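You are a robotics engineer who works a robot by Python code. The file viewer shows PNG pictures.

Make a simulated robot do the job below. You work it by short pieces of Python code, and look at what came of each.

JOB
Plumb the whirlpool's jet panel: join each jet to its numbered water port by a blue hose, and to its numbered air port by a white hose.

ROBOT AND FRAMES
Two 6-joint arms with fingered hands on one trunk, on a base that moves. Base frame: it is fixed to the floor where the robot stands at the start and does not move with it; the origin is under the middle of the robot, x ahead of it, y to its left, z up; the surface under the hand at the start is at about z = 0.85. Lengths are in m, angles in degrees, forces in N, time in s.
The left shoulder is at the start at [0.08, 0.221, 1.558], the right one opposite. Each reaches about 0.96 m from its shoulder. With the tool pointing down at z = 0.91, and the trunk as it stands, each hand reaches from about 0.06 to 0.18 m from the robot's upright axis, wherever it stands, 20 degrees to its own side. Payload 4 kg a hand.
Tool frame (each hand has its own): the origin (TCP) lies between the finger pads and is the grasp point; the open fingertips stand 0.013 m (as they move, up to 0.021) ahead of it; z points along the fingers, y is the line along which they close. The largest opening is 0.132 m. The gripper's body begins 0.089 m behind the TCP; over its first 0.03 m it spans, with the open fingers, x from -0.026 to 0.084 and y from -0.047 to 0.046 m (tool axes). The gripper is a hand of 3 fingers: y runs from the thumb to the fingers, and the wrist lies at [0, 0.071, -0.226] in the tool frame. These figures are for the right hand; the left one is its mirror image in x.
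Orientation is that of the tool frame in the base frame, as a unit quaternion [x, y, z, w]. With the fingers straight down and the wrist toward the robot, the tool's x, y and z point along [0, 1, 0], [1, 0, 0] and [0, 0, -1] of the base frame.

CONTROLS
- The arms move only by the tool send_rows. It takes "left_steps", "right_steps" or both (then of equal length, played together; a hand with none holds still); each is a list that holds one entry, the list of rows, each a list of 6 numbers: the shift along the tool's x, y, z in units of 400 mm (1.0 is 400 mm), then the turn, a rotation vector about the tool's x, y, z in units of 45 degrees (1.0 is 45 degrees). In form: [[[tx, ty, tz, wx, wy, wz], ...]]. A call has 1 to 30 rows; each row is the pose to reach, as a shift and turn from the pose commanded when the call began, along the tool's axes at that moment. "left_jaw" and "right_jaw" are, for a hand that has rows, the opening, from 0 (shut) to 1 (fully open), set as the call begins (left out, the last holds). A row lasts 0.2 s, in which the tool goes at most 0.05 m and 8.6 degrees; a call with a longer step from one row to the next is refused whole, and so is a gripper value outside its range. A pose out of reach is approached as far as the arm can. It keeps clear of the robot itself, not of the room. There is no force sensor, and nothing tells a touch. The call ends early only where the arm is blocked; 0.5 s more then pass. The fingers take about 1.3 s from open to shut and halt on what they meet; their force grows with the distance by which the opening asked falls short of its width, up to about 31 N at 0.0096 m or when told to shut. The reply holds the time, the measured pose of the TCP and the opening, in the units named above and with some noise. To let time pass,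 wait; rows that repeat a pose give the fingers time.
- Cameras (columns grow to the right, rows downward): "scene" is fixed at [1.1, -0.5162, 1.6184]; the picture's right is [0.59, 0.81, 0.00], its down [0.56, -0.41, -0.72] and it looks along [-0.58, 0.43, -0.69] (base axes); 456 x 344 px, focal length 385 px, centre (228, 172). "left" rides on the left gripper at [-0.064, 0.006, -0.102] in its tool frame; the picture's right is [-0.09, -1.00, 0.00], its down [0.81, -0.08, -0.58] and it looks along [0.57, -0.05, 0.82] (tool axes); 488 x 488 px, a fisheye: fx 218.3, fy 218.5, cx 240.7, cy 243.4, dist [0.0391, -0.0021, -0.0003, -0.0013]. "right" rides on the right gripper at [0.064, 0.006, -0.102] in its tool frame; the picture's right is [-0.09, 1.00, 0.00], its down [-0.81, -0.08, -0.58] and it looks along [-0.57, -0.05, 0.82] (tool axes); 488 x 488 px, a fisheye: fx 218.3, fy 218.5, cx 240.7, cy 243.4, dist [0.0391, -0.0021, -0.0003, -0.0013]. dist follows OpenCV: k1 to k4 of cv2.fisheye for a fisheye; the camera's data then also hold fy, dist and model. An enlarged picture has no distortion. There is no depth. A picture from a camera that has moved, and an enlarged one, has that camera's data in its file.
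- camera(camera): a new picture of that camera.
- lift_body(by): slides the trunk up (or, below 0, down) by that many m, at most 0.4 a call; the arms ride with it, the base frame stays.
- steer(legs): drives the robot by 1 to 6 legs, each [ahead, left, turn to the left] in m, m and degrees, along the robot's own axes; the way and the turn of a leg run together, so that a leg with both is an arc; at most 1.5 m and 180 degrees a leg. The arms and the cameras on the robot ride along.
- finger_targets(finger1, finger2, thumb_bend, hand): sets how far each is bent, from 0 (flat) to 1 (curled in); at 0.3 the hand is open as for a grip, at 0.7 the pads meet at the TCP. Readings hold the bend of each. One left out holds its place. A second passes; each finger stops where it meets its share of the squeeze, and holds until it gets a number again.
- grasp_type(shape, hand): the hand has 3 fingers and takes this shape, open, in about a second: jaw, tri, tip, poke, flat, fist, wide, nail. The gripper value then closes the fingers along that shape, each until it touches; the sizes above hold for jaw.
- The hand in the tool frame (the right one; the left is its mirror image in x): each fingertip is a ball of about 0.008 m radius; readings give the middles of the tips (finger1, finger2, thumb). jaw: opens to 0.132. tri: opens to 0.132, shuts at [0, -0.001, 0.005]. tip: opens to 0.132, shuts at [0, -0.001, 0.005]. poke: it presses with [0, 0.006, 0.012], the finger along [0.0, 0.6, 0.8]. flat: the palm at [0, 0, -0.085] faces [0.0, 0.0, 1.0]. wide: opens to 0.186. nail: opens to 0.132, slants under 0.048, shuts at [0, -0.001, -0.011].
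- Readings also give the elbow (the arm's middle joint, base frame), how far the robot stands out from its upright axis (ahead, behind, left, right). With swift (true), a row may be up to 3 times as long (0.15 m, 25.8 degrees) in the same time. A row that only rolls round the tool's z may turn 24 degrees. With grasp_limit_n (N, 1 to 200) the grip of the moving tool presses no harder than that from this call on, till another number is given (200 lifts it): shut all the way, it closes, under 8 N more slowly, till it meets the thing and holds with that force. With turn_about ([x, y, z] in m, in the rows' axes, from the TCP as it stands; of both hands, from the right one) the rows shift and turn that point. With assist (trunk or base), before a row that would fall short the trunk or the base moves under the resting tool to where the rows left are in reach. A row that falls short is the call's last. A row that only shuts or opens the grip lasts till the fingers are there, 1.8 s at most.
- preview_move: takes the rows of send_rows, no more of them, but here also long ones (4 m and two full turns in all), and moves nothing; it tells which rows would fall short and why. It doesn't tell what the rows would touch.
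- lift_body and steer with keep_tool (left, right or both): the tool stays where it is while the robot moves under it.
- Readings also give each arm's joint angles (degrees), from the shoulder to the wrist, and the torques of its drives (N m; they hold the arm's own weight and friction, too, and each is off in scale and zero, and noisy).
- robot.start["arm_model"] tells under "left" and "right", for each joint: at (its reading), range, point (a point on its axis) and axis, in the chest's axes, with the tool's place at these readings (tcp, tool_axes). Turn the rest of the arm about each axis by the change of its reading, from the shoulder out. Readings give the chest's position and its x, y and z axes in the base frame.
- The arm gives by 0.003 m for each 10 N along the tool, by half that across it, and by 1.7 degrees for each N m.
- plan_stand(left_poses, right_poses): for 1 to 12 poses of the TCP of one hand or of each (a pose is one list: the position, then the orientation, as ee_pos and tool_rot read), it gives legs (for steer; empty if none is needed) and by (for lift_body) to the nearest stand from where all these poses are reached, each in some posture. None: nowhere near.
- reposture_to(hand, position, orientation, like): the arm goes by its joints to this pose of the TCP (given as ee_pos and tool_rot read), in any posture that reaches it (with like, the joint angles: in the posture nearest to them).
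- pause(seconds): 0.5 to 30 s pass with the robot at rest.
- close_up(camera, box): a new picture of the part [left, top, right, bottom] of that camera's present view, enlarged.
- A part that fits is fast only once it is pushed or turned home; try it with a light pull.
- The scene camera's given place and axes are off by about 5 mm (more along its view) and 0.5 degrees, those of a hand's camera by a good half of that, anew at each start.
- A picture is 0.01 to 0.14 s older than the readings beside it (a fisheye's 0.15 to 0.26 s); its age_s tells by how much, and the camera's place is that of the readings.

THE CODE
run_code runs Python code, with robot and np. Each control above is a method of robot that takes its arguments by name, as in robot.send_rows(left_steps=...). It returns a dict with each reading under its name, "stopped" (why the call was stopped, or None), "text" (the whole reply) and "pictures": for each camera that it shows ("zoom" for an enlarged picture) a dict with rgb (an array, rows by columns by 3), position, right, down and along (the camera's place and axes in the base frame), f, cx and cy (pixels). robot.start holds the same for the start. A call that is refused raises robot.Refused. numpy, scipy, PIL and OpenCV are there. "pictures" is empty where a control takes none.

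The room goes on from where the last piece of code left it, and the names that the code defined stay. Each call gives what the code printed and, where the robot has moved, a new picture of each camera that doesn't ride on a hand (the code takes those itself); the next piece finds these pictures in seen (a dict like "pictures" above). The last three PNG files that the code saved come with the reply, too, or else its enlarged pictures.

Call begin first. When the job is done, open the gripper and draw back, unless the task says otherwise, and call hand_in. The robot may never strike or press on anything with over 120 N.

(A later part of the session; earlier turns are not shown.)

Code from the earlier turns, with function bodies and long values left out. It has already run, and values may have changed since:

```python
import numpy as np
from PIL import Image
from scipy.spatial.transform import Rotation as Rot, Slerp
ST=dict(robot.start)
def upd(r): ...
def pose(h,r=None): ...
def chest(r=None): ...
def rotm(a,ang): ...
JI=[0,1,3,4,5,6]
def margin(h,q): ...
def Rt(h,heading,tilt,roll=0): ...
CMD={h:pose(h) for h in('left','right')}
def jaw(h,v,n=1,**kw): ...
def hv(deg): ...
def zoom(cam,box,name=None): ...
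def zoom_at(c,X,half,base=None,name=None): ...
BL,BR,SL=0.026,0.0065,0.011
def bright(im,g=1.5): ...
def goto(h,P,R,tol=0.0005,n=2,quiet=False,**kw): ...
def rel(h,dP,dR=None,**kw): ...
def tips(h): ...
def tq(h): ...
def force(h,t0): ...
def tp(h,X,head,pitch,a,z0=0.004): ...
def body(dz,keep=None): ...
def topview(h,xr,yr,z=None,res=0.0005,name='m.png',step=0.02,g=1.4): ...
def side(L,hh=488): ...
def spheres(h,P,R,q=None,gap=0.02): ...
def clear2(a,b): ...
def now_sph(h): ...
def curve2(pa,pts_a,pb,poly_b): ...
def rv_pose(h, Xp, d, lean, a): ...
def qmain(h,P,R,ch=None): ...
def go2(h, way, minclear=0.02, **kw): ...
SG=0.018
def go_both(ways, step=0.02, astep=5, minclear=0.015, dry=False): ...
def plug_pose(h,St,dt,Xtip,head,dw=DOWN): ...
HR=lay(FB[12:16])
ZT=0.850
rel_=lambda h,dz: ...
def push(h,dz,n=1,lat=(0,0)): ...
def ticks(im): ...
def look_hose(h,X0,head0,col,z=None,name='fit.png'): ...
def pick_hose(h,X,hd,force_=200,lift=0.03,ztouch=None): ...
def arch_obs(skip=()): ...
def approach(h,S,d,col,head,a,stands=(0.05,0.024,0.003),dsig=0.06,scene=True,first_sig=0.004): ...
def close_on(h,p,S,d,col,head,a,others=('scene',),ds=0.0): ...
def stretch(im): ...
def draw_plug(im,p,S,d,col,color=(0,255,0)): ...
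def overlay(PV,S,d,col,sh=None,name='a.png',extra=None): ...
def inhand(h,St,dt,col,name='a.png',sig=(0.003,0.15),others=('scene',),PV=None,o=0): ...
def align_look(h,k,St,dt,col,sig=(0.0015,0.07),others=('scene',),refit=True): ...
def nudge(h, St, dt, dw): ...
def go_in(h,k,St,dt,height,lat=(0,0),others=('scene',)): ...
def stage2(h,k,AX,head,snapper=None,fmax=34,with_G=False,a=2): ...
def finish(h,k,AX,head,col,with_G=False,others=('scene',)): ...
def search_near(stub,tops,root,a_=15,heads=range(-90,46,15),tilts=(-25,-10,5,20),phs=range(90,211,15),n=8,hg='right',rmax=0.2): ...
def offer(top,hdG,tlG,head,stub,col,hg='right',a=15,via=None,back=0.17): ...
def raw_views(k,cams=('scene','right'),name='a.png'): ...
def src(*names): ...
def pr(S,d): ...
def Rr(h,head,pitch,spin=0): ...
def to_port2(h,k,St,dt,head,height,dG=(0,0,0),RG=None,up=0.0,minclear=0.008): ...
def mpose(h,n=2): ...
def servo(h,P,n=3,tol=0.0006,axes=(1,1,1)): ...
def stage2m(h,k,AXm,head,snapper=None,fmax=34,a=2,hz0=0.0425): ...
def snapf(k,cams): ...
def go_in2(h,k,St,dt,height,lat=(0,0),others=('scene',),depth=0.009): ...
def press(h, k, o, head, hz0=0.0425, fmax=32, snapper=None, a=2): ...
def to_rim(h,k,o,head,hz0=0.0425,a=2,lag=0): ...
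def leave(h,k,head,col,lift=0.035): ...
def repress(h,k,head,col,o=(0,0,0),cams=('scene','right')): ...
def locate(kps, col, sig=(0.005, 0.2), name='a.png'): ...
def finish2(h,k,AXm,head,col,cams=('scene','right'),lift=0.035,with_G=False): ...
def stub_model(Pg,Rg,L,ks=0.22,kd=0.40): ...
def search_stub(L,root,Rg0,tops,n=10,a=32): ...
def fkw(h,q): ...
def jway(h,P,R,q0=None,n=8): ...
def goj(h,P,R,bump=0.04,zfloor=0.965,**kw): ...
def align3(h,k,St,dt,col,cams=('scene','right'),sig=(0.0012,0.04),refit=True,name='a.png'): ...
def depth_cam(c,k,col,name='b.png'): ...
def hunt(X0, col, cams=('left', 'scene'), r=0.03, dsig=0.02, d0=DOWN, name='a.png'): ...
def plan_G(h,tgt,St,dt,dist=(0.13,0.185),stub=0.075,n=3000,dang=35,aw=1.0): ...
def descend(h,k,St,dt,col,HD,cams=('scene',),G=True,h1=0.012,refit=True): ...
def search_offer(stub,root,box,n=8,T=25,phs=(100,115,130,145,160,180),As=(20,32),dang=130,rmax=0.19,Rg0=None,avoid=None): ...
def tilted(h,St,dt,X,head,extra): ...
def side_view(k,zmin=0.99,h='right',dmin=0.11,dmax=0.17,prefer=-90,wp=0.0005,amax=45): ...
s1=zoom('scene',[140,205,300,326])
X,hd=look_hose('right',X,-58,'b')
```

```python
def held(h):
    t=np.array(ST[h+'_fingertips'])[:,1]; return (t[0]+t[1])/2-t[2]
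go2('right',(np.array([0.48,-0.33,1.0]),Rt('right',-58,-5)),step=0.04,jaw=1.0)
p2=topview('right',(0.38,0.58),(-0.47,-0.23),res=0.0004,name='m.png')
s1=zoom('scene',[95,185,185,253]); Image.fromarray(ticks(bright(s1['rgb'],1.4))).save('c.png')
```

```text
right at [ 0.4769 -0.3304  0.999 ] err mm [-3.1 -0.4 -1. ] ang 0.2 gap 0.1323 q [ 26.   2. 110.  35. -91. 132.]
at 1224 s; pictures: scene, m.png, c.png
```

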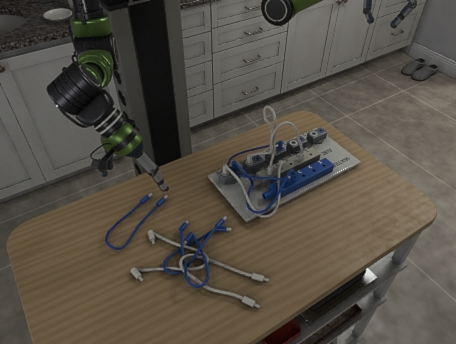

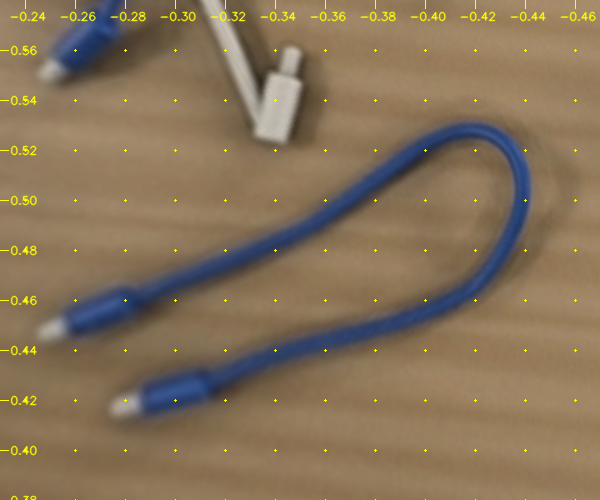

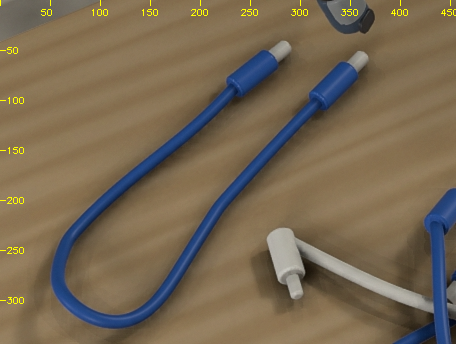

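```python
X=np.array([0.503,-0.374,ZT+0.004])
go2('right',tp('right',X+[0,0,.07],-53,0,80),jaw=0.25)
X,hd=look_hose('right',X,-53,'b')
pick_hose('right',X,hd,force_=14,lift=0.02); print('held',held('right'))
if held('right')>0.0135:
    go2('right',[(np.array([0.51,-0.39,0.97]),Rt('right',-56,0)),(np.array([0.52,-0.38,1.10]),Rt('right',-55,5)),(np.array([0.58,-0.36,1.22]),Rt('right',-50,10))],step=0.015,astep=5)
print(held('right')); Image.fromarray(bright(zoom('scene',[40,60,240,211])['rgb'],1.4)).save('c.png')
```

```text
right at [ 0.5    -0.3751  0.9288] err mm [-2.6 -1.7  0.9] ang 0.4 gap 0.031 q [ 26.  -1. 101.  32. -75. 112.]
hose [ 0.5036 -0.3735  0.8535] heading -53.0 score 1.57
touch after 3 steps, lag 0.0022 tips z [0.86   0.8596 0.8607]
closed [ 0.0035  0.0038 -0.004 ]
lifted [ 0.0035  0.0029 -0.004 ]
held 0.0072
0.0072
at 1236 s; pictures: scene, fit.png, c.png
```

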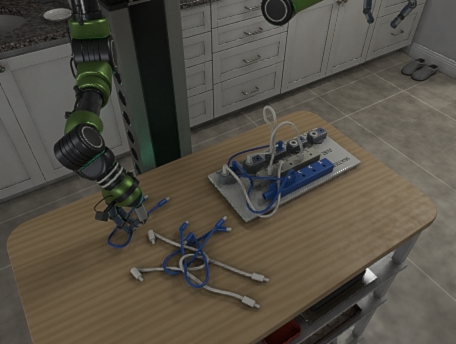

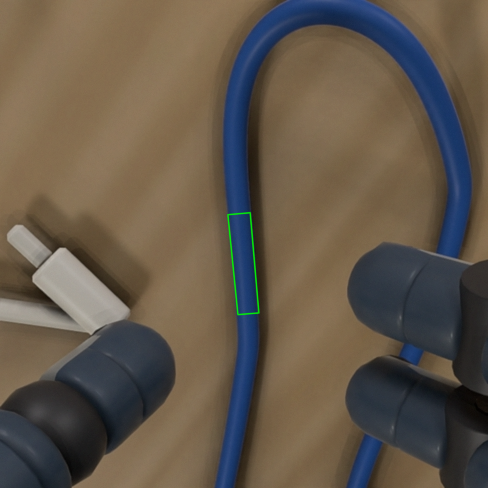

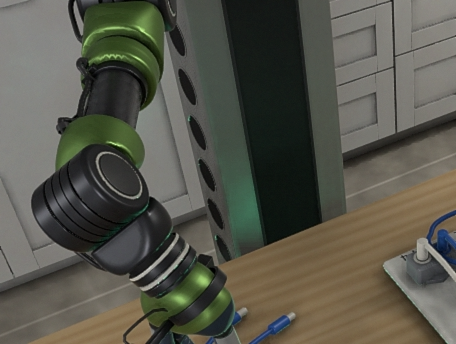

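```python
def pick_hose(h,X,hd,force_=14,lift=0.02):
    X=np.array([X[0],X[1],ZT+0.010]); P,R=tp(h,X,hd,0,90)
    go2(h,(P+[0,0,0.03],R),jaw=0.016/0.132,quiet=True)
    goto(h,P+[0,0,0.005],R,step=0.015,quiet=True); t0=tq(h)
    for i in range(7):
        push(h,0.002); F=force(h,t0)[2]; z=tips(h)[:,2].mean()
        if F>6 and z<0.8605 or F>13: break
    print('down',i+1,'F %.1f'%F,tips(h)[:,2])
    jaw(h,0.0,n=8,grasp_limit_n=force_); print('closed %.4f'%held(h),tips(h)[:,2],'F %.1f'%force(h,t0)[2])
    rel(h,[0,0,lift+0.004],step=0.008); print('lifted %.4f'%held(h)); return held(h)>0.0135
jaw('right',0.25,n=3)
go2('right',tp('right',X+[0,0,.07],-53,0,80),jaw=0.25)
X,hd=look_hose('right',X,-53,'b')
if pick_hose('right',X,hd):
    go2('right',[(np.array([0.51,-0.39,0.97]),Rt('right',-56,0)),(np.array([0.52,-0.38,1.10]),Rt('right',-55,5)),(np.array([0.58,-0.36,1.22]),Rt('right',-50,10))],step=0.015,astep=5)
print(held('right')); Image.fromarray(bright(zoom('scene',[40,60,240,211])['rgb'],1.4)).save('c.png')
```

```text
right at [ 0.5037 -0.3737  0.9272] err mm [ 0.5 -0.7 -0.2] ang 0.3 gap 0.0324 q [ 26.  -0. 100.  32. -74. 112.]
hose [ 0.5075 -0.3693  0.8535] heading -43.0 score 1.43
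down 4 F 8.4 [0.8587 0.8597 0.8608]
closed 0.0106 [0.86   0.8593 0.8623] F 7.3
lifted 0.0106
0.010599999999999998
at 1249 s; pictures: scene, fit.png, c.png
```

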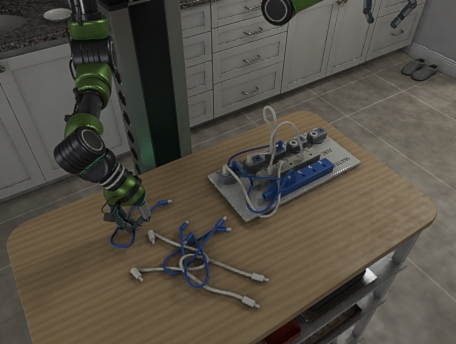

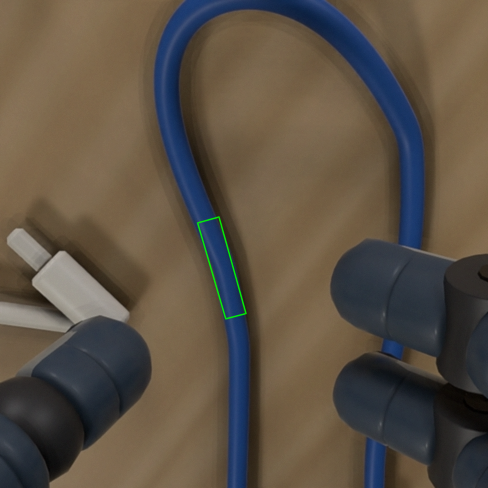

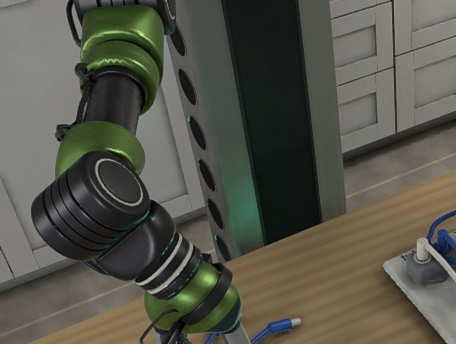

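```python
P,R=pose('right'); pr_=zoom_at('right',P+0.005*R[:,2],50); s1=zoom_at('scene',P,35)
Image.fromarray(side([ticks(bright(s['rgb'],1.5)) for s in(s1,pr_)])).save('c.png')
```

```text
at 1250 s; pictures: c.png
```

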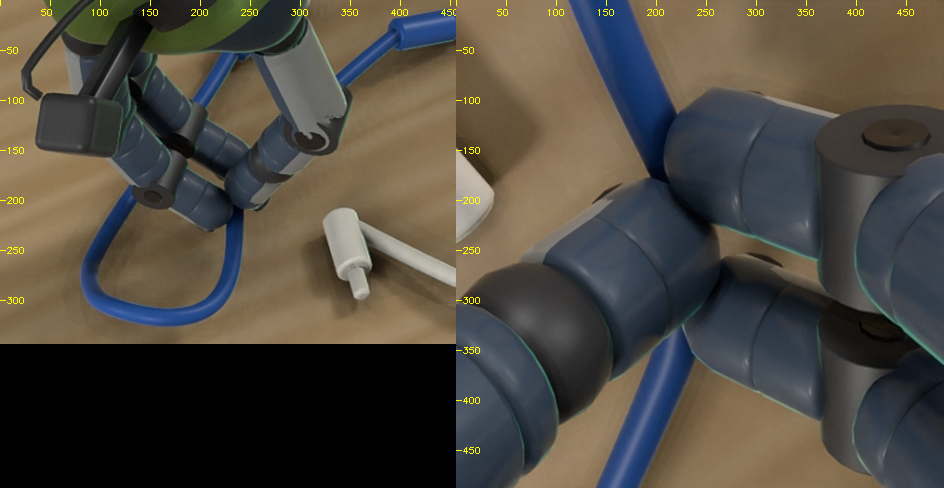

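```python
go2('right',[(np.array([0.51,-0.39,0.97]),Rt('right',-48,0))],step=0.01,astep=5); print(held('right'))
a_=bright(zoom('scene',[40,140,200,261])['rgb'],1.4)
go2('right',[(np.array([0.52,-0.38,1.12]),Rt('right',-50,10))],step=0.015,astep=5); print(held('right'))
P,R=pose('right'); pr_=zoom_at('right',P+0.005*R[:,2],70)
Image.fromarray(side([a_,bright(zoom('scene',[40,100,240,251])['rgb'],1.4),bright(pr_['rgb'],1.3)])).save('c.png')
```

```text
right at [ 0.5098 -0.3887  0.9696] err mm [-0.2  1.3 -0.4] ang 0.6 gap 0.0 q [ 30.   8.  98.  37. -91. 114.]
0.0097
right at [ 0.519 -0.377  1.121] err mm [-1.  3.  1.] ang 0.4 gap 0.0 q [  26.   12.  120.   33. -102.  127.]
0.0056
at 1255 s; pictures: scene, c.png
```

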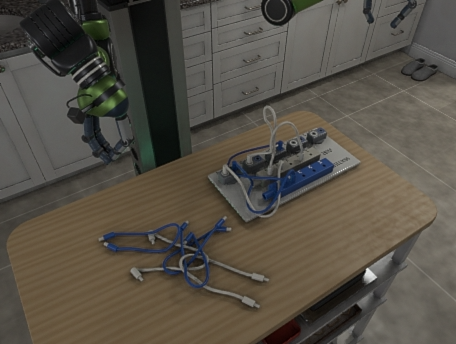

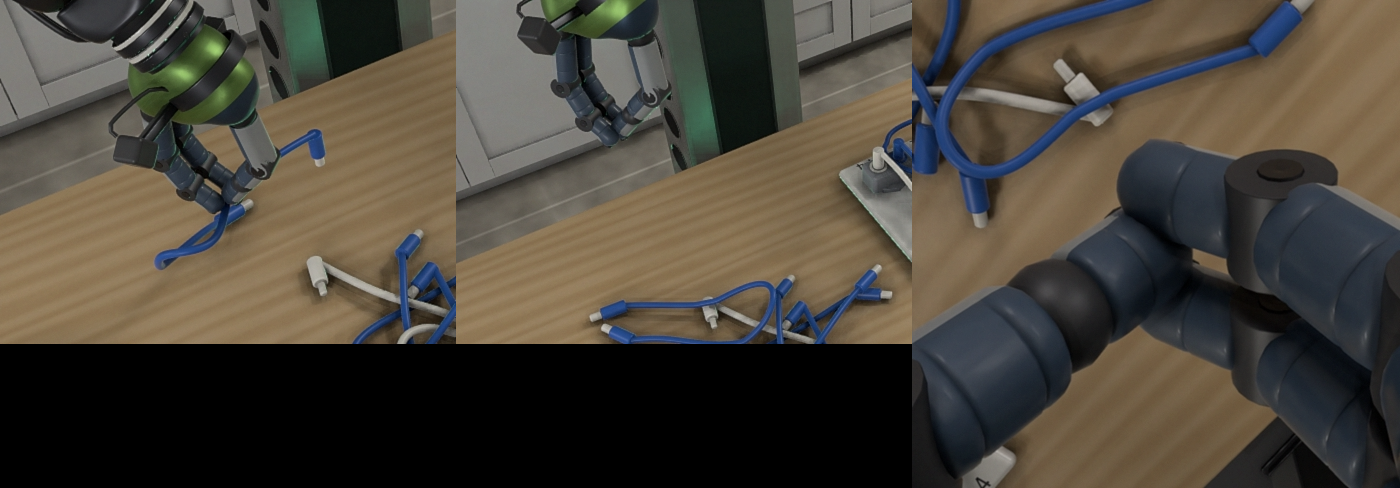

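```python
go2('right',(np.array([0.58,-0.33,1.03]),Rt('right',-60,10)),step=0.04,jaw=1.0)
p2=topview('right',(0.44,0.76),(-0.48,-0.14),z=0.858,res=0.0004,name='m.png')
s1=zoom('scene',[95,210,235,316]); Image.fromarray(side([ticks(bright(s['rgb'],1.4)) for s in(s1,zoom_at('right',[0.59,-0.33,0.86],110))])).save('c.png')
```

```text
right at [ 0.5809 -0.3271  1.03  ] err mm [0.9 2.9 0. ] ang 0.4 gap 0.1312 q [ 14.  11. 105.  21. -80. 135.]
at 1259 s; pictures: scene, m.png, c.png
```

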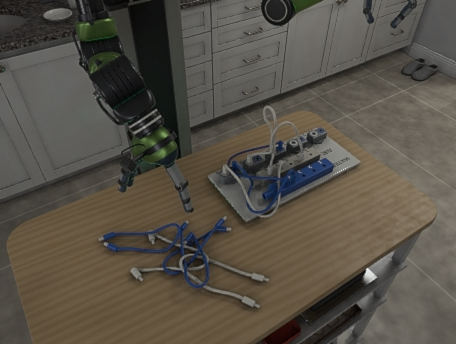

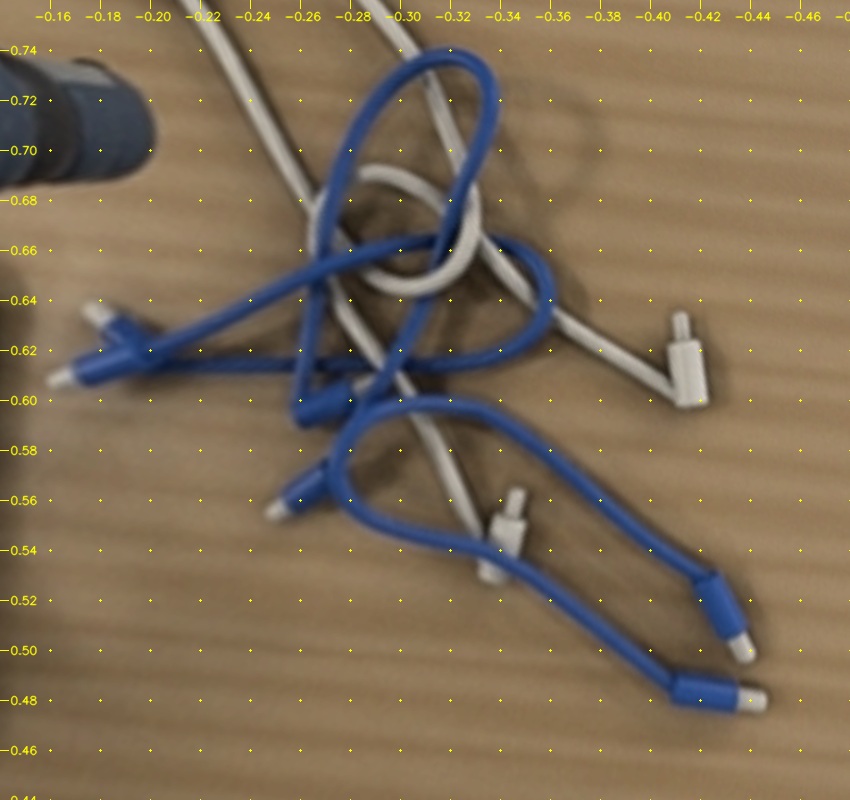

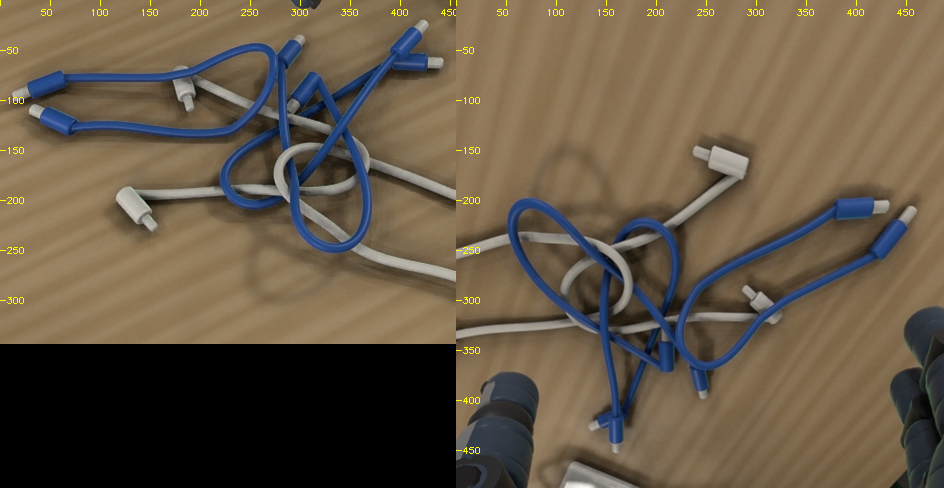

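```python
cc,CC=chest()
for X_,hd in (((0.546,-0.312),72),((0.521,-0.364),52),((0.555,-0.285),40)):
  for dz in (0.06,0.03,0,-0.05):
    o=[]
    for a in (90,100,110):
      P,R=tp('right',np.r_[X_,ZT+0.012],hd,0,a); q=qmain('right',P,R,(cc+[0,0,dz],CC)); o.append(None if q is None else (np.round(q[JI]).tolist(),round(margin('right',q))))
    print(X_,dz,o)
s1=zoom_at('scene',[0.535,-0.34,0.862],28); pr_=zoom_at('right',[0.535,-0.34,0.862],55)
Image.fromarray(side([ticks(bright(s['rgb'],1.4)) for s in(s1,pr_)])).save('c.png')
```

```text
(0.546, -0.312) 0.06 [None, None, None]
(0.546, -0.312) 0.03 [([12.0, 33.0, 38.0, 4.0, -110.0, 6.0], 5), ([8.0, 36.0, 32.0, -1.0, -109.0, 14.0], 6), None]
(0.546, -0.312) 0 [([12.0, 30.0, 49.0, 4.0, -118.0, 7.0], -3), ([8.0, 32.0, 45.0, -1.0, -118.0, 14.0], -3), ([4.0, 35.0, 37.0, -6.0, -116.0, 21.0], -1)]
(0.546, -0.312) -0.05 [([12.0, 27.0, 61.0, 5.0, -128.0, 8.0], -13), ([8.0, 29.0, 59.0, -1.0, -128.0, 14.0], -13), ([4.0, 31.0, 53.0, -7.0, -127.0, 19.0], -12)]
(0.521, -0.364) 0.06 [([20.0, 34.0, 31.0, 11.0, -103.0, 16.0], 12), None, None]
(0.521, -0.364) 0.03 [([20.0, 29.0, 45.0, 12.0, -112.0, 18.0], 3), ([16.0, 33.0, 37.0, 7.0, -110.0, 25.0], 5), None]
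(0.521, -0.364) 0 [([20.0, 26.0, 54.0, 13.0, -119.0, 20.0], -4), ([16.0, 30.0, 48.0, 7.0, -118.0, 26.0], -3), ([13.0, 35.0, 37.0, 2.0, -116.0, 33.0], -1)]
(0.521, -0.364) -0.05 [([20.0, 24.0, 66.0, 14.0, -128.0, 22.0], -13), ([16.0, 27.0, 61.0, 8.0, -128.0, 28.0], -13), ([13.0, 31.0, 53.0, 3.0, -128.0, 33.0], -13)]
(0.555, -0.285) 0.06 [([13.0, 35.0, 28.0, 23.0, -96.0, 33.0], 19), None, None]
(0.555, -0.285) 0.03 [([13.0, 30.0, 43.0, 24.0, -105.0, 37.0], 10), ([9.0, 39.0, 25.0, 19.0, -101.0, 42.0], 14), None]
(0.555, -0.285) 0 [([13.0, 27.0, 53.0, 25.0, -112.0, 40.0], 3), ([9.0, 34.0, 41.0, 20.0, -111.0, 45.0], 4), None]
(0.555, -0.285) -0.05 [([13.0, 25.0, 65.0, 27.0, -121.0, 45.0], -6), ([9.0, 30.0, 56.0, 22.0, -121.0, 50.0], -6), ([7.0, 37.0, 42.0, 17.0, -120.0, 54.0], -5)]
at 1259 s; pictures: c.png
```

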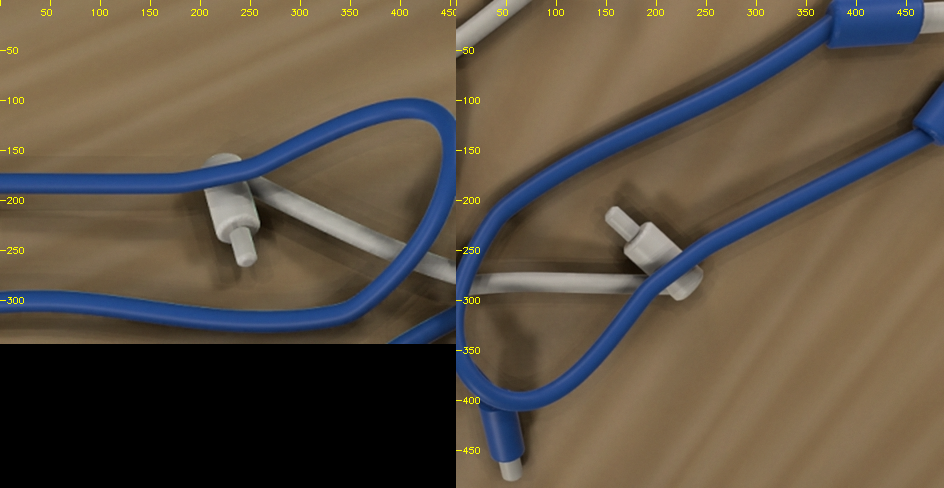

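```python
cv=curve2(pr_,[(455,137),(400,165),(340,197),(290,222),(250,245),(205,280)],s1,[(-100,183),(0,184),(100,184),(180,183),(250,168),(330,130)]); print(cv)
X=np.array([0.5245,-0.360,0.862]); hd=52
go2('right',(np.array([0.53,-0.34,1.0]),Rt('right',0,15)),step=0.04,jaw=0.25)
body(0.055)
P,R=tp('right',X+[0,0,.06],hd,0,90); print(qmain('right',P,R))
P,R=tp('right',X+[0,0,.06],hd,0,78); print(qmain('right',P,R))
```

```text
[[ 0.4885 -0.406   0.8573]
 [ 0.4997 -0.392   0.8582]
 [ 0.5116 -0.3763  0.8589]
 [ 0.5227 -0.3627  0.8605]
 [ 0.531  -0.3514  0.8617]
 [ 0.5396 -0.3357  0.865 ]]
right at [ 0.5313 -0.338   0.9998] err mm [ 1.3  2.  -0.2] ang 0.3 gap 0.0335 q [  26.    9.  101.   45. -110.   75.]
chest [0.0032, -0.0, 1.5561] None
[  20.0003   26.4877    0.       55.2257   13.2052 -119.7163   20.6237]
[  24.9943   24.0741    0.       58.1911   20.0339 -119.0338   12.5872]
at 1262 s; pictures: scene
```

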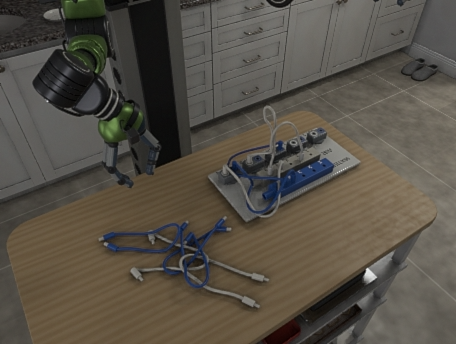

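```python
def tpr(h,X,hd,roll,a=90):
    P,R=tp(h,X,hd,0,a); D=rotm(hv(hd),np.radians(roll)); X=np.asarray(X,float); return X+D@(P-X),D@R
X=np.array([0.525,-0.3595,0.861])
for r_ in (-15,-8,0,8,15):
    print(r_,[(lambda q:None if q is None else round(margin('right',q)))(qmain('right',*tpr('right',X+[0,0,z],52,r_))) for z in (0,0.03,0.06,0.12)])
```

```text
-15 [14, 8, 3, -7]
-8 [11, 4, -1, -12]
0 [11, 2, -4, -15]
8 [None, 10, -4, -17]
15 [None, None, None, -17]
at 1262 s; pictures: none, as the robot has not moved
```

```python
goj('right',*tpr('right',X+[0,0,0.05],52,-18),bump=0.0,zfloor=0.88,step=0.025)
X2,hd=look_hose('right',X,52,'b',z=0.861)
```

```text
right at [ 0.5227 -0.3599  0.915 ] err mm [-1.3 -1.2  0.2] ang 0.1 gap 0.034 q [  17.   12.   76.    8. -109.   22.]
hose [ 0.5258 -0.3601  0.861 ] heading 52.0 score 1.49
at 1265 s; pictures: scene, fit.png
```

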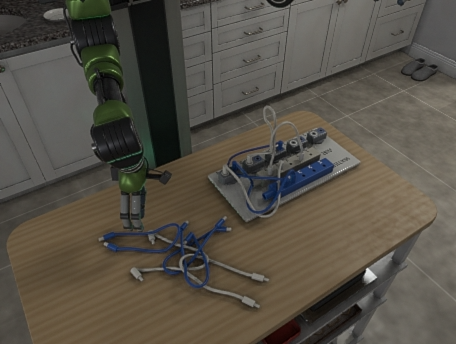

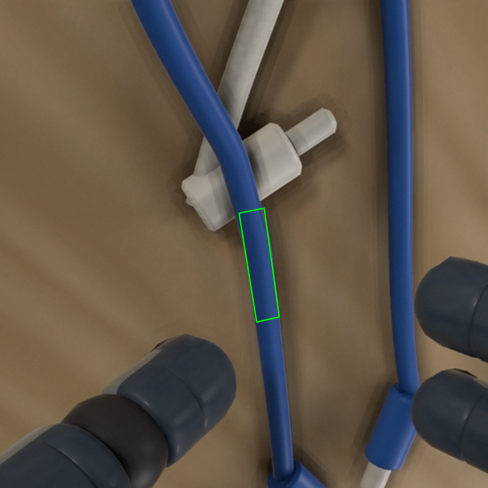

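```python
X=np.array([X2[0]-0.001,X2[1]-0.001,0.8608])
go2('right',[tpr('right',X+[0,0,0.02],52,-10),tpr('right',X+[0,0,0.004],52,-4)],step=0.01,jaw=0.016/0.132,quiet=True)
goto('right',*tpr('right',X,52,-3),quiet=True); print(tips('right')[:,2])
jaw('right',0.0,n=8,grasp_limit_n=11); print('closed',held('right'))
go2('right',[tpr('right',X+[0,0,0.03],52,-14)],step=0.008,quiet=True); print(held('right'))
P,R=pose('right'); pr_=zoom_at('right',P+0.005*R[:,2],50); s1=zoom_at('scene',P,45)
Image.fromarray(side([ticks(bright(s['rgb'],1.5)) for s in(s1,pr_)])).save('c.png')
```

```text
[0.8599 0.86   0.8596]
closed 0.01865
0.01865
at 1273 s; pictures: scene, c.png
```

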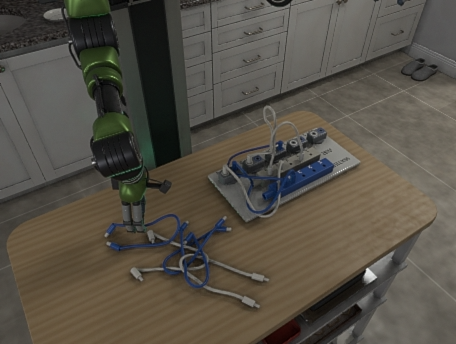

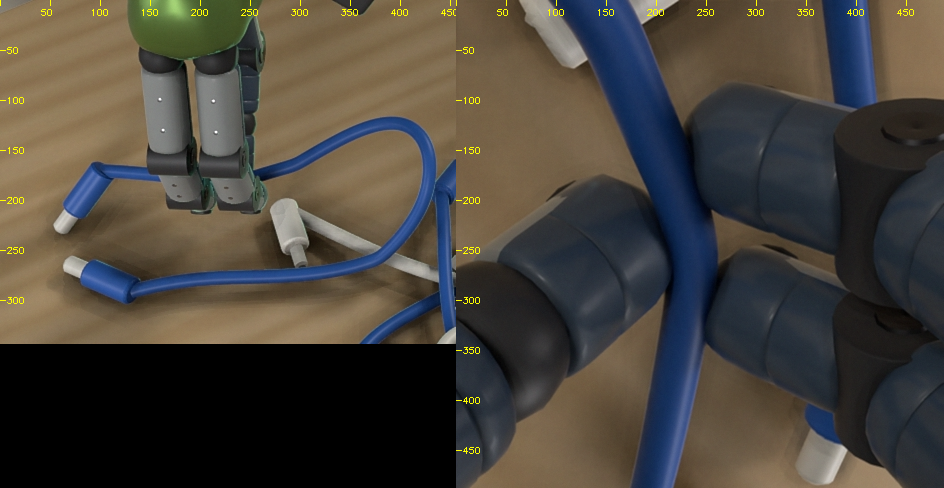

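```python
goj('right',np.array([0.52,-0.37,1.0]),Rt('right',25,20)@rotm([1,0,0],np.radians(-12)),bump=0.0,zfloor=0.87,step=0.012,astep=4); print(held('right'))
goj('right',np.array([0.54,-0.35,1.20]),Rt('right',-5,40),bump=0.0,zfloor=0.9,step=0.02,astep=5); print(held('right'))
a_=bright(zoom('scene',[40,60,260,226])['rgb'],1.4)
body(-0.05); print(pose('left')[0])
go2('left',tp('left',[0.66,0.30,1.06],112,90,35),step=0.04,jaw=0.5)
go2('right',[(np.array([0.60,-0.25,1.28]),Rt('right',0,45)),(np.array([0.63,-0.05,1.31]),Rt('right',25,60)),(np.array([0.62,0.13,1.29]),Rt('right',42,70)),(np.array([0.61,0.13,1.21]),Rt('right',42,72))],step=0.025,astep=6)
upd(robot.pause(seconds=1.5)); print(held('right'))
s2=zoom_at('scene',[0.66,0.14,1.10],62); pl=zoom_at('left',[0.67,0.14,1.06],90)
Image.fromarray(side([a_,ticks(bright(s2['rgb'],1.5)),ticks(bright(pl['rgb'],1.3))])).save('a.png')
```

```text
right at [ 0.5195 -0.3691  0.9983] err mm [-0.5  0.9 -1.7] ang 0.1 gap 0.0 q [  28.    7.   95.   34. -111.   41.]
0.01875
right at [ 0.5394 -0.35    1.1999] err mm [-0.6  0.  -0.1] ang 0.3 gap 0.0 q [  31.    5.  124.   55. -104.   76.]
0.0187
chest [0.0032, -0.0003, 1.5092] None
[0.5588 0.3407 1.2256]
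left at [0.6582 0.3007 1.0603] err mm [-0.9 -1.4 -3. ] ang 0.4 gap 0.0649 q [  20.   19.   91.   27.  -66. -167.]
right at [0.6084 0.1299 1.2099] err mm [-1.6 -0.1 -0.1] ang 0.2 gap 0.0 q [-20.  13. 105.  65. -74.  46.]
0.0187
at 1292 s; pictures: scene, a.png
```

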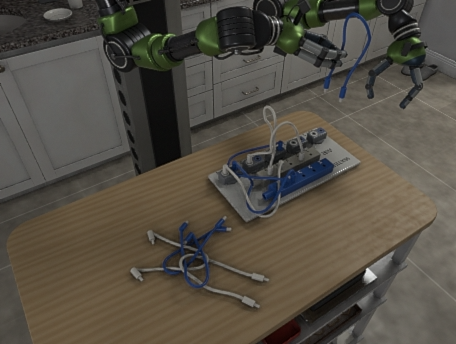

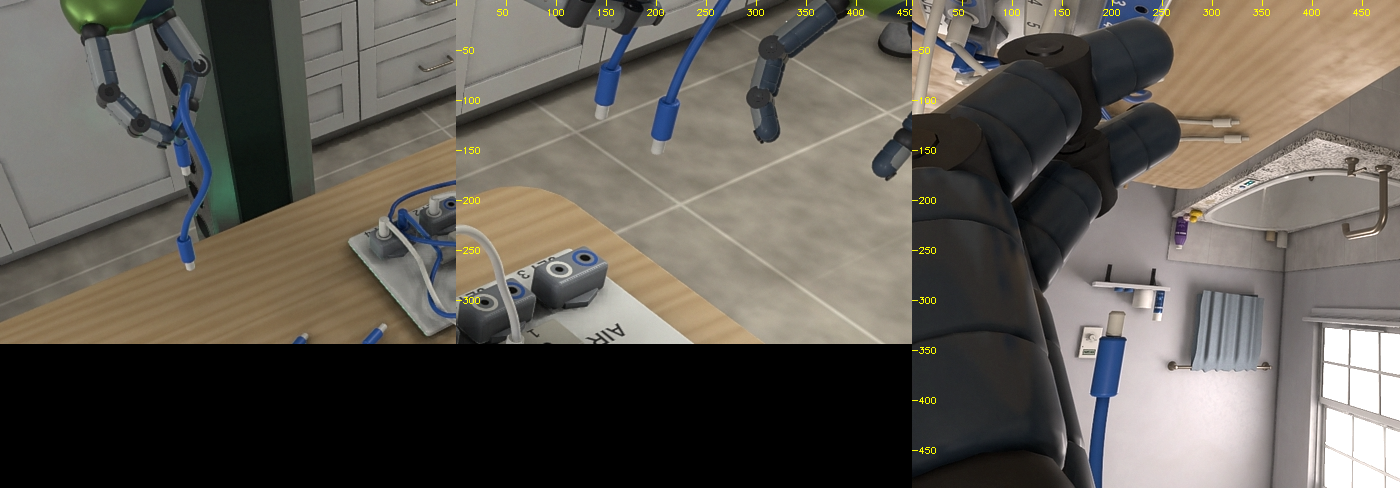

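```python
S,d=locate([('left',pl,(192,393),(205,313)),('scene',s2,(212,103),(202,152))],'b',sig=(0.004,0.02),name='b.png')
S_a=S-pose('right')[0]
go2('right',(np.array([0.61,0.13,1.22]),Rt('right',42,45)),step=0.025,astep=5); upd(robot.pause(seconds=1.5))
s2=zoom_at('scene',[0.66,0.14,1.12],62); pl=zoom_at('left',[0.65,0.14,1.09],90)
Image.fromarray(side([ticks(bright(s2['rgb'],1.5)),ticks(bright(pl['rgb'],1.3))])).save('a.png')
```

```text
(array([0.6431, 0.1296, 1.1464]), [0.8, 0.8]) (array([0.6428, 0.1316, 1.1099]), [1.0, 1.0]) len 36.5
S [0.6422 0.131  1.1214] d [-0.0131  0.0318 -0.9994] [0.59 0.53] from G [ 0.0336  0.0016 -0.0885]
right at [0.6079 0.1291 1.2209] err mm [-2.1 -0.9  0.9] ang 0.4 gap 0.0 q [-23.  27. 103.  52. -96.  76.]
at 1295 s; pictures: scene, b.png, a.png
```

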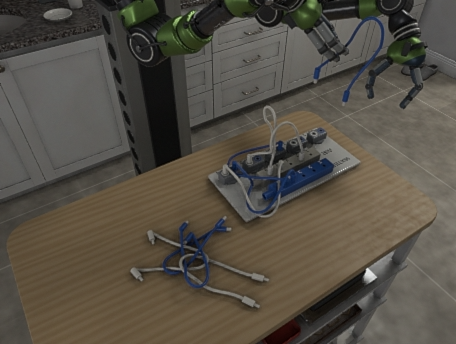

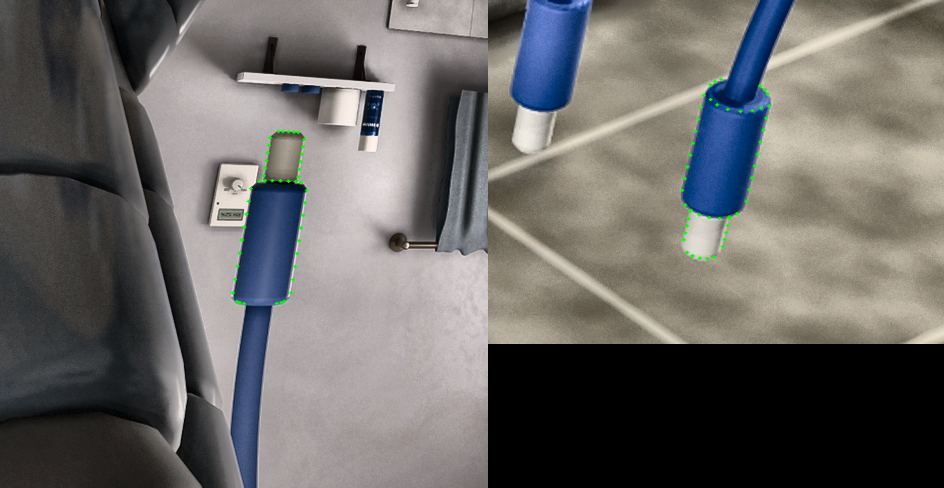

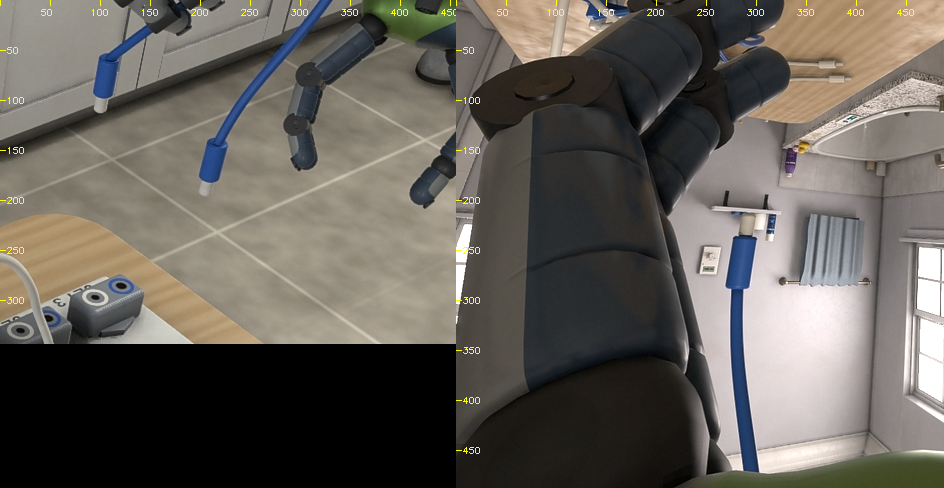

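```python
S,d=locate([('left',pl,(283,288),(292,216)),('scene',s2,(215,145),(204,194))],'b',sig=(0.004,0.02),name='b.png')
for HD in (90,96,102):
  for A_ in (25,32,38):
    P,R=rv_pose('left',S-SG*d,d,hv(HD),A_); q=qmain('left',P,R)
    print(HD,A_,np.round(q[JI]),round(margin('left',q)),round(clear2(spheres('left',P,R,q,0.03),now_sph('right')),3))
```

```text
(array([0.6497, 0.1343, 1.1374]), [0.7, 0.7]) (array([0.6483, 0.1371, 1.0999]), [1.1, 1.1]) len 37.6
S [0.6479 0.135  1.1117] d [-0.0153  0.0358 -0.9992] [0.59 0.54] from G [ 0.0402  0.006  -0.1092]
90 25 [   0.   26.   97.   18.  -82. -167.] 5 0.001
90 32 [   3.   25.   96.   25.  -80. -167.] 5 0.008
90 38 [   5.   24.   95.   31.  -78. -167.] 5 0.016
96 25 [  -1.   24.   99.   13.  -81. -162.] 10 -0.003
96 32 [   2.   23.   99.   20.  -78. -161.] 11 0.005
96 38 [   5.   22.   98.   26.  -76. -161.] 11 0.012
102 25 [  -2.   23.  101.    8.  -80. -156.] 16 -0.005
102 32 [   1.   22.  101.   15.  -77. -155.] 17 0.001
102 38 [   4.   20.  101.   21.  -74. -155.] 17 0.008
at 1295 s; pictures: b.png
```

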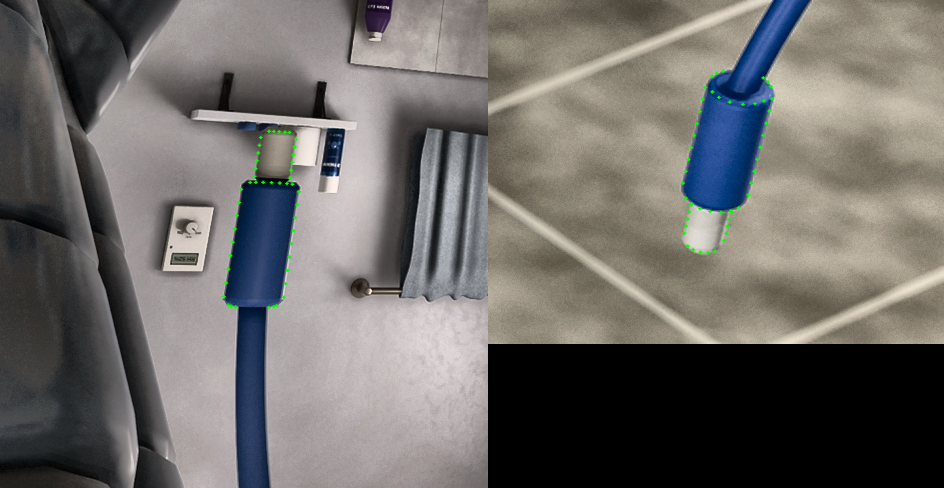

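```python
go2('right',(np.array([0.59,0.10,1.22]),Rr('right',45,25,35)),step=0.025,astep=5); upd(robot.pause(seconds=1.5))
s2=zoom_at('scene',[0.66,0.12,1.12],62); pl=zoom_at('left',[0.66,0.12,1.09],100)
Image.fromarray(side([ticks(bright(s2['rgb'],1.5)),ticks(bright(pl['rgb'],1.3))])).save('a.png')
```

```text
right at [0.5898 0.1007 1.2197] err mm [-0.2  0.7 -0.3] ang 0.3 gap 0.0 q [ -22.   19.  113.   34. -109.   17.]
at 1299 s; pictures: scene, a.png
```

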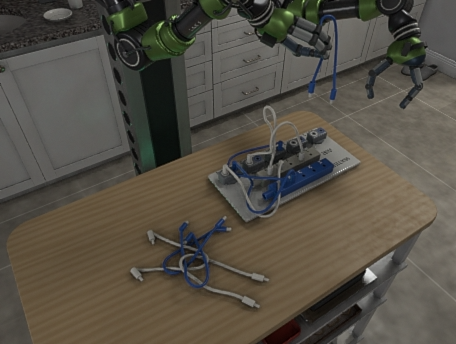

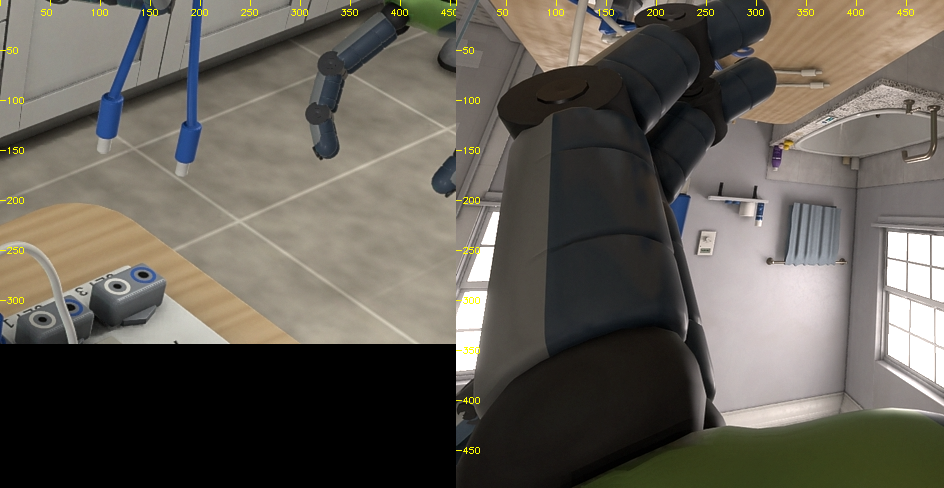

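```python
for hd,tl in ((65,55),(72,60),(80,62)):
    q=qmain('right',np.array([0.62,0.12,1.19]),Rt('right',hd,tl)); print(hd,tl,np.round(q[JI]),margin('right',q))
go2('right',[(np.array([0.61,0.11,1.21]),Rt('right',50,60)),(np.array([0.62,0.11,1.19]),Rt('right',72,60))],step=0.025,astep=5); upd(robot.pause(seconds=1.5))
Pg=pose('right')[0]
S,d=hunt(Pg+0.038*hv(40)+[0,0,-0.10],'b',r=0.02)
for HD in (92,98,104):
  for A_ in (25,32,38):
    P,R=rv_pose('left',S-SG*d,d,hv(HD),A_); q=qmain('left',P,R)
    print(HD,A_,np.round(q[JI]),round(margin('left',q)),round(clear2(spheres('left',P,R,q,0.03),now_sph('right')),3))
```

```text
65 55 [ -15.   30.   86.   68. -106.   46.] 9.30746783862871
72 60 [ -14.   32.   79.   73. -109.   37.] 5.853418412542155
80 62 [ -13.   36.   71.   74. -115.   29.] 0.008157590700008654
right at [0.6184 0.1089 1.1916] err mm [-1.6 -1.1  1.6] ang 0.4 gap 0.0 q [ -12.   31.   83.   74. -110.   38.]
S [0.6433 0.1373 1.0932] d [-0.0046 -0.0002 -1.    ] [0.52 0.55] from G [ 0.0249  0.0278 -0.0984]
92 25 [   1.   23.   98.   19.  -78. -167.] 5 0.017
92 32 [   4.   22.   96.   26.  -76. -167.] 5 0.024
92 38 [   6.   21.   95.   33.  -74. -167.] 5 0.03
98 25 [   0.   22.  100.   14.  -77. -161.] 11 0.013
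98 32 [   3.   20.   99.   21.  -75. -160.] 12 0.021
98 38 [   6.   19.   98.   28.  -72. -161.] 11 0.027
104 25 [  -1.   20.  101.    9.  -77. -155.] 17 0.01
104 32 [   2.   19.  101.   16.  -73. -154.] 18 0.017
104 38 [   5.   17.  101.   22.  -70. -154.] 18 0.024
at 1305 s; pictures: scene, a.png
```

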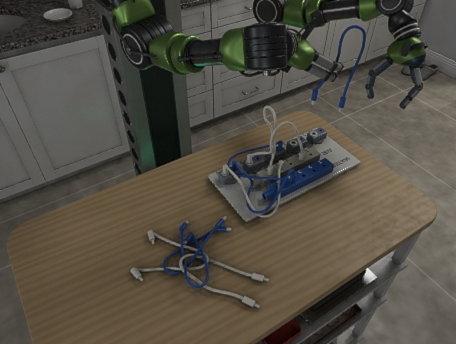

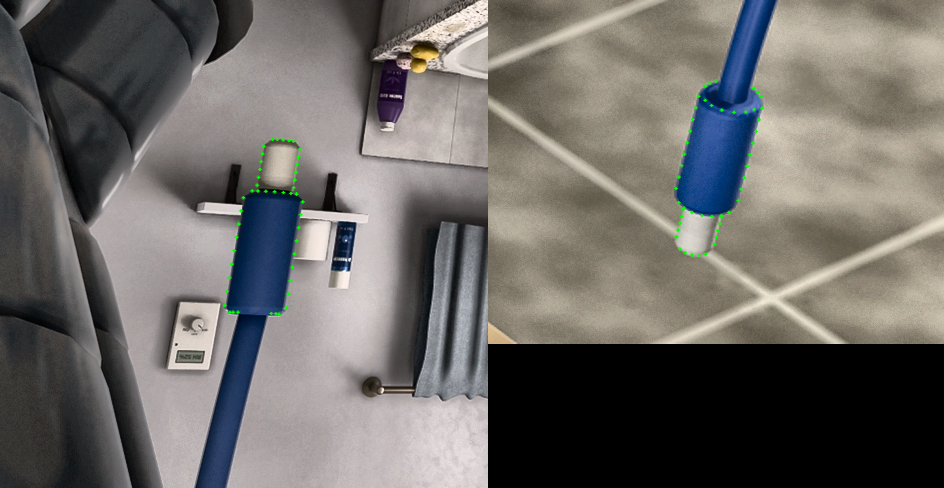

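```python
HD=98; A_=35
P,R=rv_pose('left',S-SG*d,d,hv(HD),A_)
go2('left',(P+0.085*hv(HD),R),step=0.03,jaw=0.25)
S,d,p=approach('left',S,d,'b',HD,A_,stands=(0.045,0.025,0.012,0.003),dsig=0.02)
print(clear2(now_sph('left'),now_sph('right')))
```

```text
left at [0.6327 0.2238 1.1136] err mm [-2.  -0.4 -0.8] ang 0.2 gap 0.0318 q [  15.   19.  100.   31.  -78. -168.]
0.045 [0.6439 0.1352 1.092 ] [-0.01  0.02 -1.  ] moved [ 0.6 -2.1 -1.2] [0.59 0.57]
0.025 [0.6448 0.1339 1.0918] [-0.01  0.02 -1.  ] moved [ 0.9 -1.3 -0.2] [0.61 0.56 0.61]
0.012 [0.6453 0.1347 1.091 ] [-0.    0.02 -1.  ] moved [ 0.5  0.8 -0.8] [0.65 0.54 0.61]
0.003 [0.6437 0.1325 1.0931] [-0.01  0.03 -1.  ] moved [-1.6 -2.2  2.1] [0.66 0.53 0.64]
in tool (array([0.0053, 0.0045, 0.007 ]), array([-0.5798,  0.0019,  0.8148]))
0.023658014757151024
at 1314 s; pictures: scene, a.png
```

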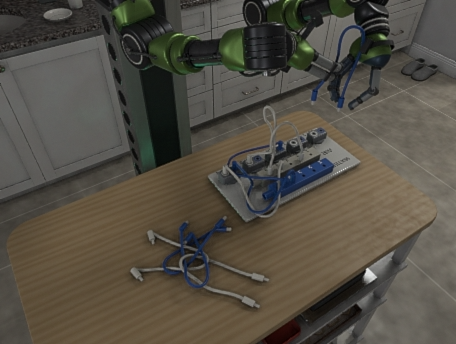

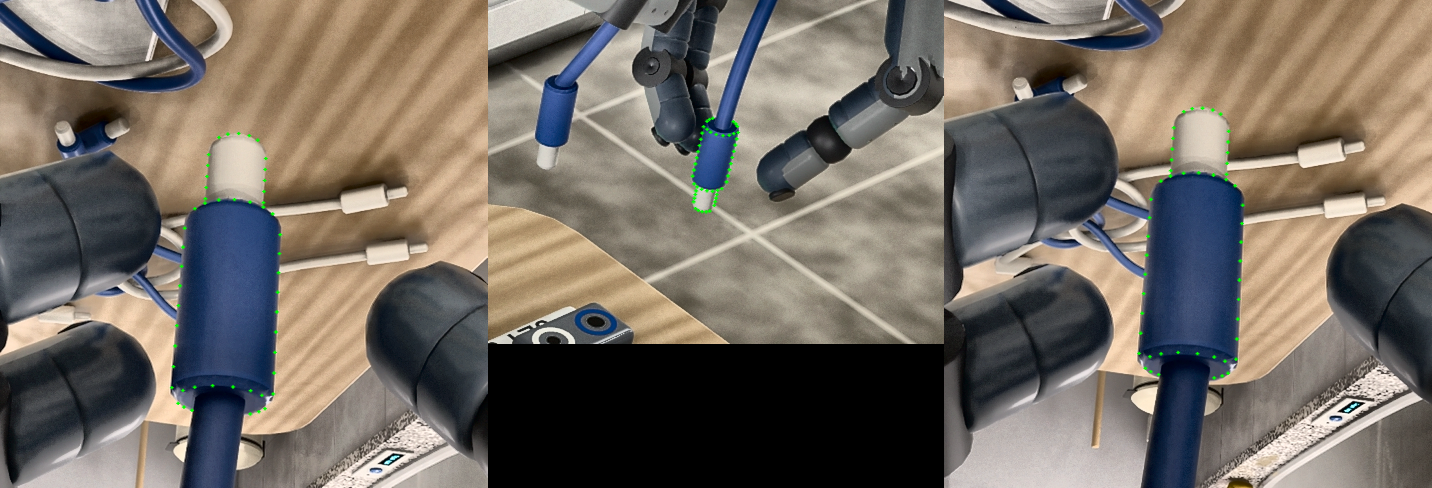

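```python
St,dt,PV=close_on('left',p,S,d,'b',HD,A_,ds=0.0)
def plan_G(h,tgt,St,dt,nom,dist=(0.13,0.19),n=4000,dang=30,aw=1.0,R0g=None):
    o='left' if h=='right' else 'right'; ql=qmain(h,*tgt); ao=arch_obs(); top=tgt[0]+tgt[1]@(St-BL*dt)
    sl=spheres(h,*tgt,ql,0.01); rel0=np.array(nom); rs=np.random.RandomState(0); out=[]; R0g=CMD[o][1] if R0g is None else R0g
    for i in range(n):
        r=rel0+rs.uniform(-1,1,3)*[0.06,0.06,0.04]
        if not dist[0]<np.linalg.norm(r)<dist[1]: continue
        rv=rs.randn(3); rv*=np.radians(rs.uniform(0,dang))/np.linalg.norm(rv); Rg=Rot.from_rotvec(rv).as_matrix()@R0g; Pg=top+r
        q=qmain(o,Pg,Rg); q2=qmain(o,Pg+[0,0,0.08],Rg)
        if q is None or q2 is None or margin(o,q)<10 or margin(o,q2)<3: continue
        sg=spheres(o,Pg,Rg,q,0.0); c1=clear2(sl,sg); c2=clear2(sg,ao)
        out.append((min(c1,0.05)+aw*min(c2,0.025)-0.12*np.linalg.norm(r-rel0)-0.0001*np.degrees(np.linalg.norm(rv)),np.round(r,3),np.round(np.degrees(rv)),round(c1,3),round(c2,3),(Pg,Rg)))
    out.sort(key=lambda o:-o[0]); print('G',out[0][1:5],np.round(out[0][5][0],3)); return out[0][5]
k='W2'; HD=102
tgt=plug_pose('left',St,dt,HR[k],HD); g=plan_G('left',tgt,St,dt,(-0.005,-0.075,0.145))
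u=np.array([0,0,1.])
go_both([{'left':(tgt[0]+0.12*u,tgt[1]),'right':(g[0]+0.085*u,g[1])},{'left':(tgt[0]+0.04*u,tgt[1]),'right':(g[0]+0.04*u,g[1])}],step=0.015,astep=4,minclear=0.008)
St,dt,PV=inhand('left',St,dt,'b',sig=(0.0015,0.1),name='b.png'); print(held('right'))
```

```text
[[-0.0118, 0.0043, 0.0039], [0.0117, 0.0119, 0.0057], [0.0001, -0.0107, 0.0045]] 0.0016
in hand: shoulder [-3.7  2.7 19.9] dir [-0.48   0.055  0.876] tip [-9.5  3.4 30.4] a 29 s 17.3 q [0.37 0.47] sh [array([ 0. , -1.2, -0.8])]
G (array([-0.001, -0.072,  0.154]), array([  2.,   1., -13.]), np.float64(0.084), np.float64(0.028)) [0.631 0.033 1.085]
both: rows 12 clear 0.027 margin 6 {'left': [-3.0, 10.0, 88.0, 12.0, -49.0, -157.0], 'right': [-5.0, 22.0, 84.0, 72.0, -103.0, 33.0]}
in hand: shoulder [-3.9  3.2 19.7] dir [-0.481  0.106  0.87 ] tip [-9.7  4.4 30.1] a 29 s 17.2 q [0.37 0.51] sh [array([ 0.1, -1. , -0.7])]
0.0182
at 1322 s; pictures: scene, a.png, b.png
```

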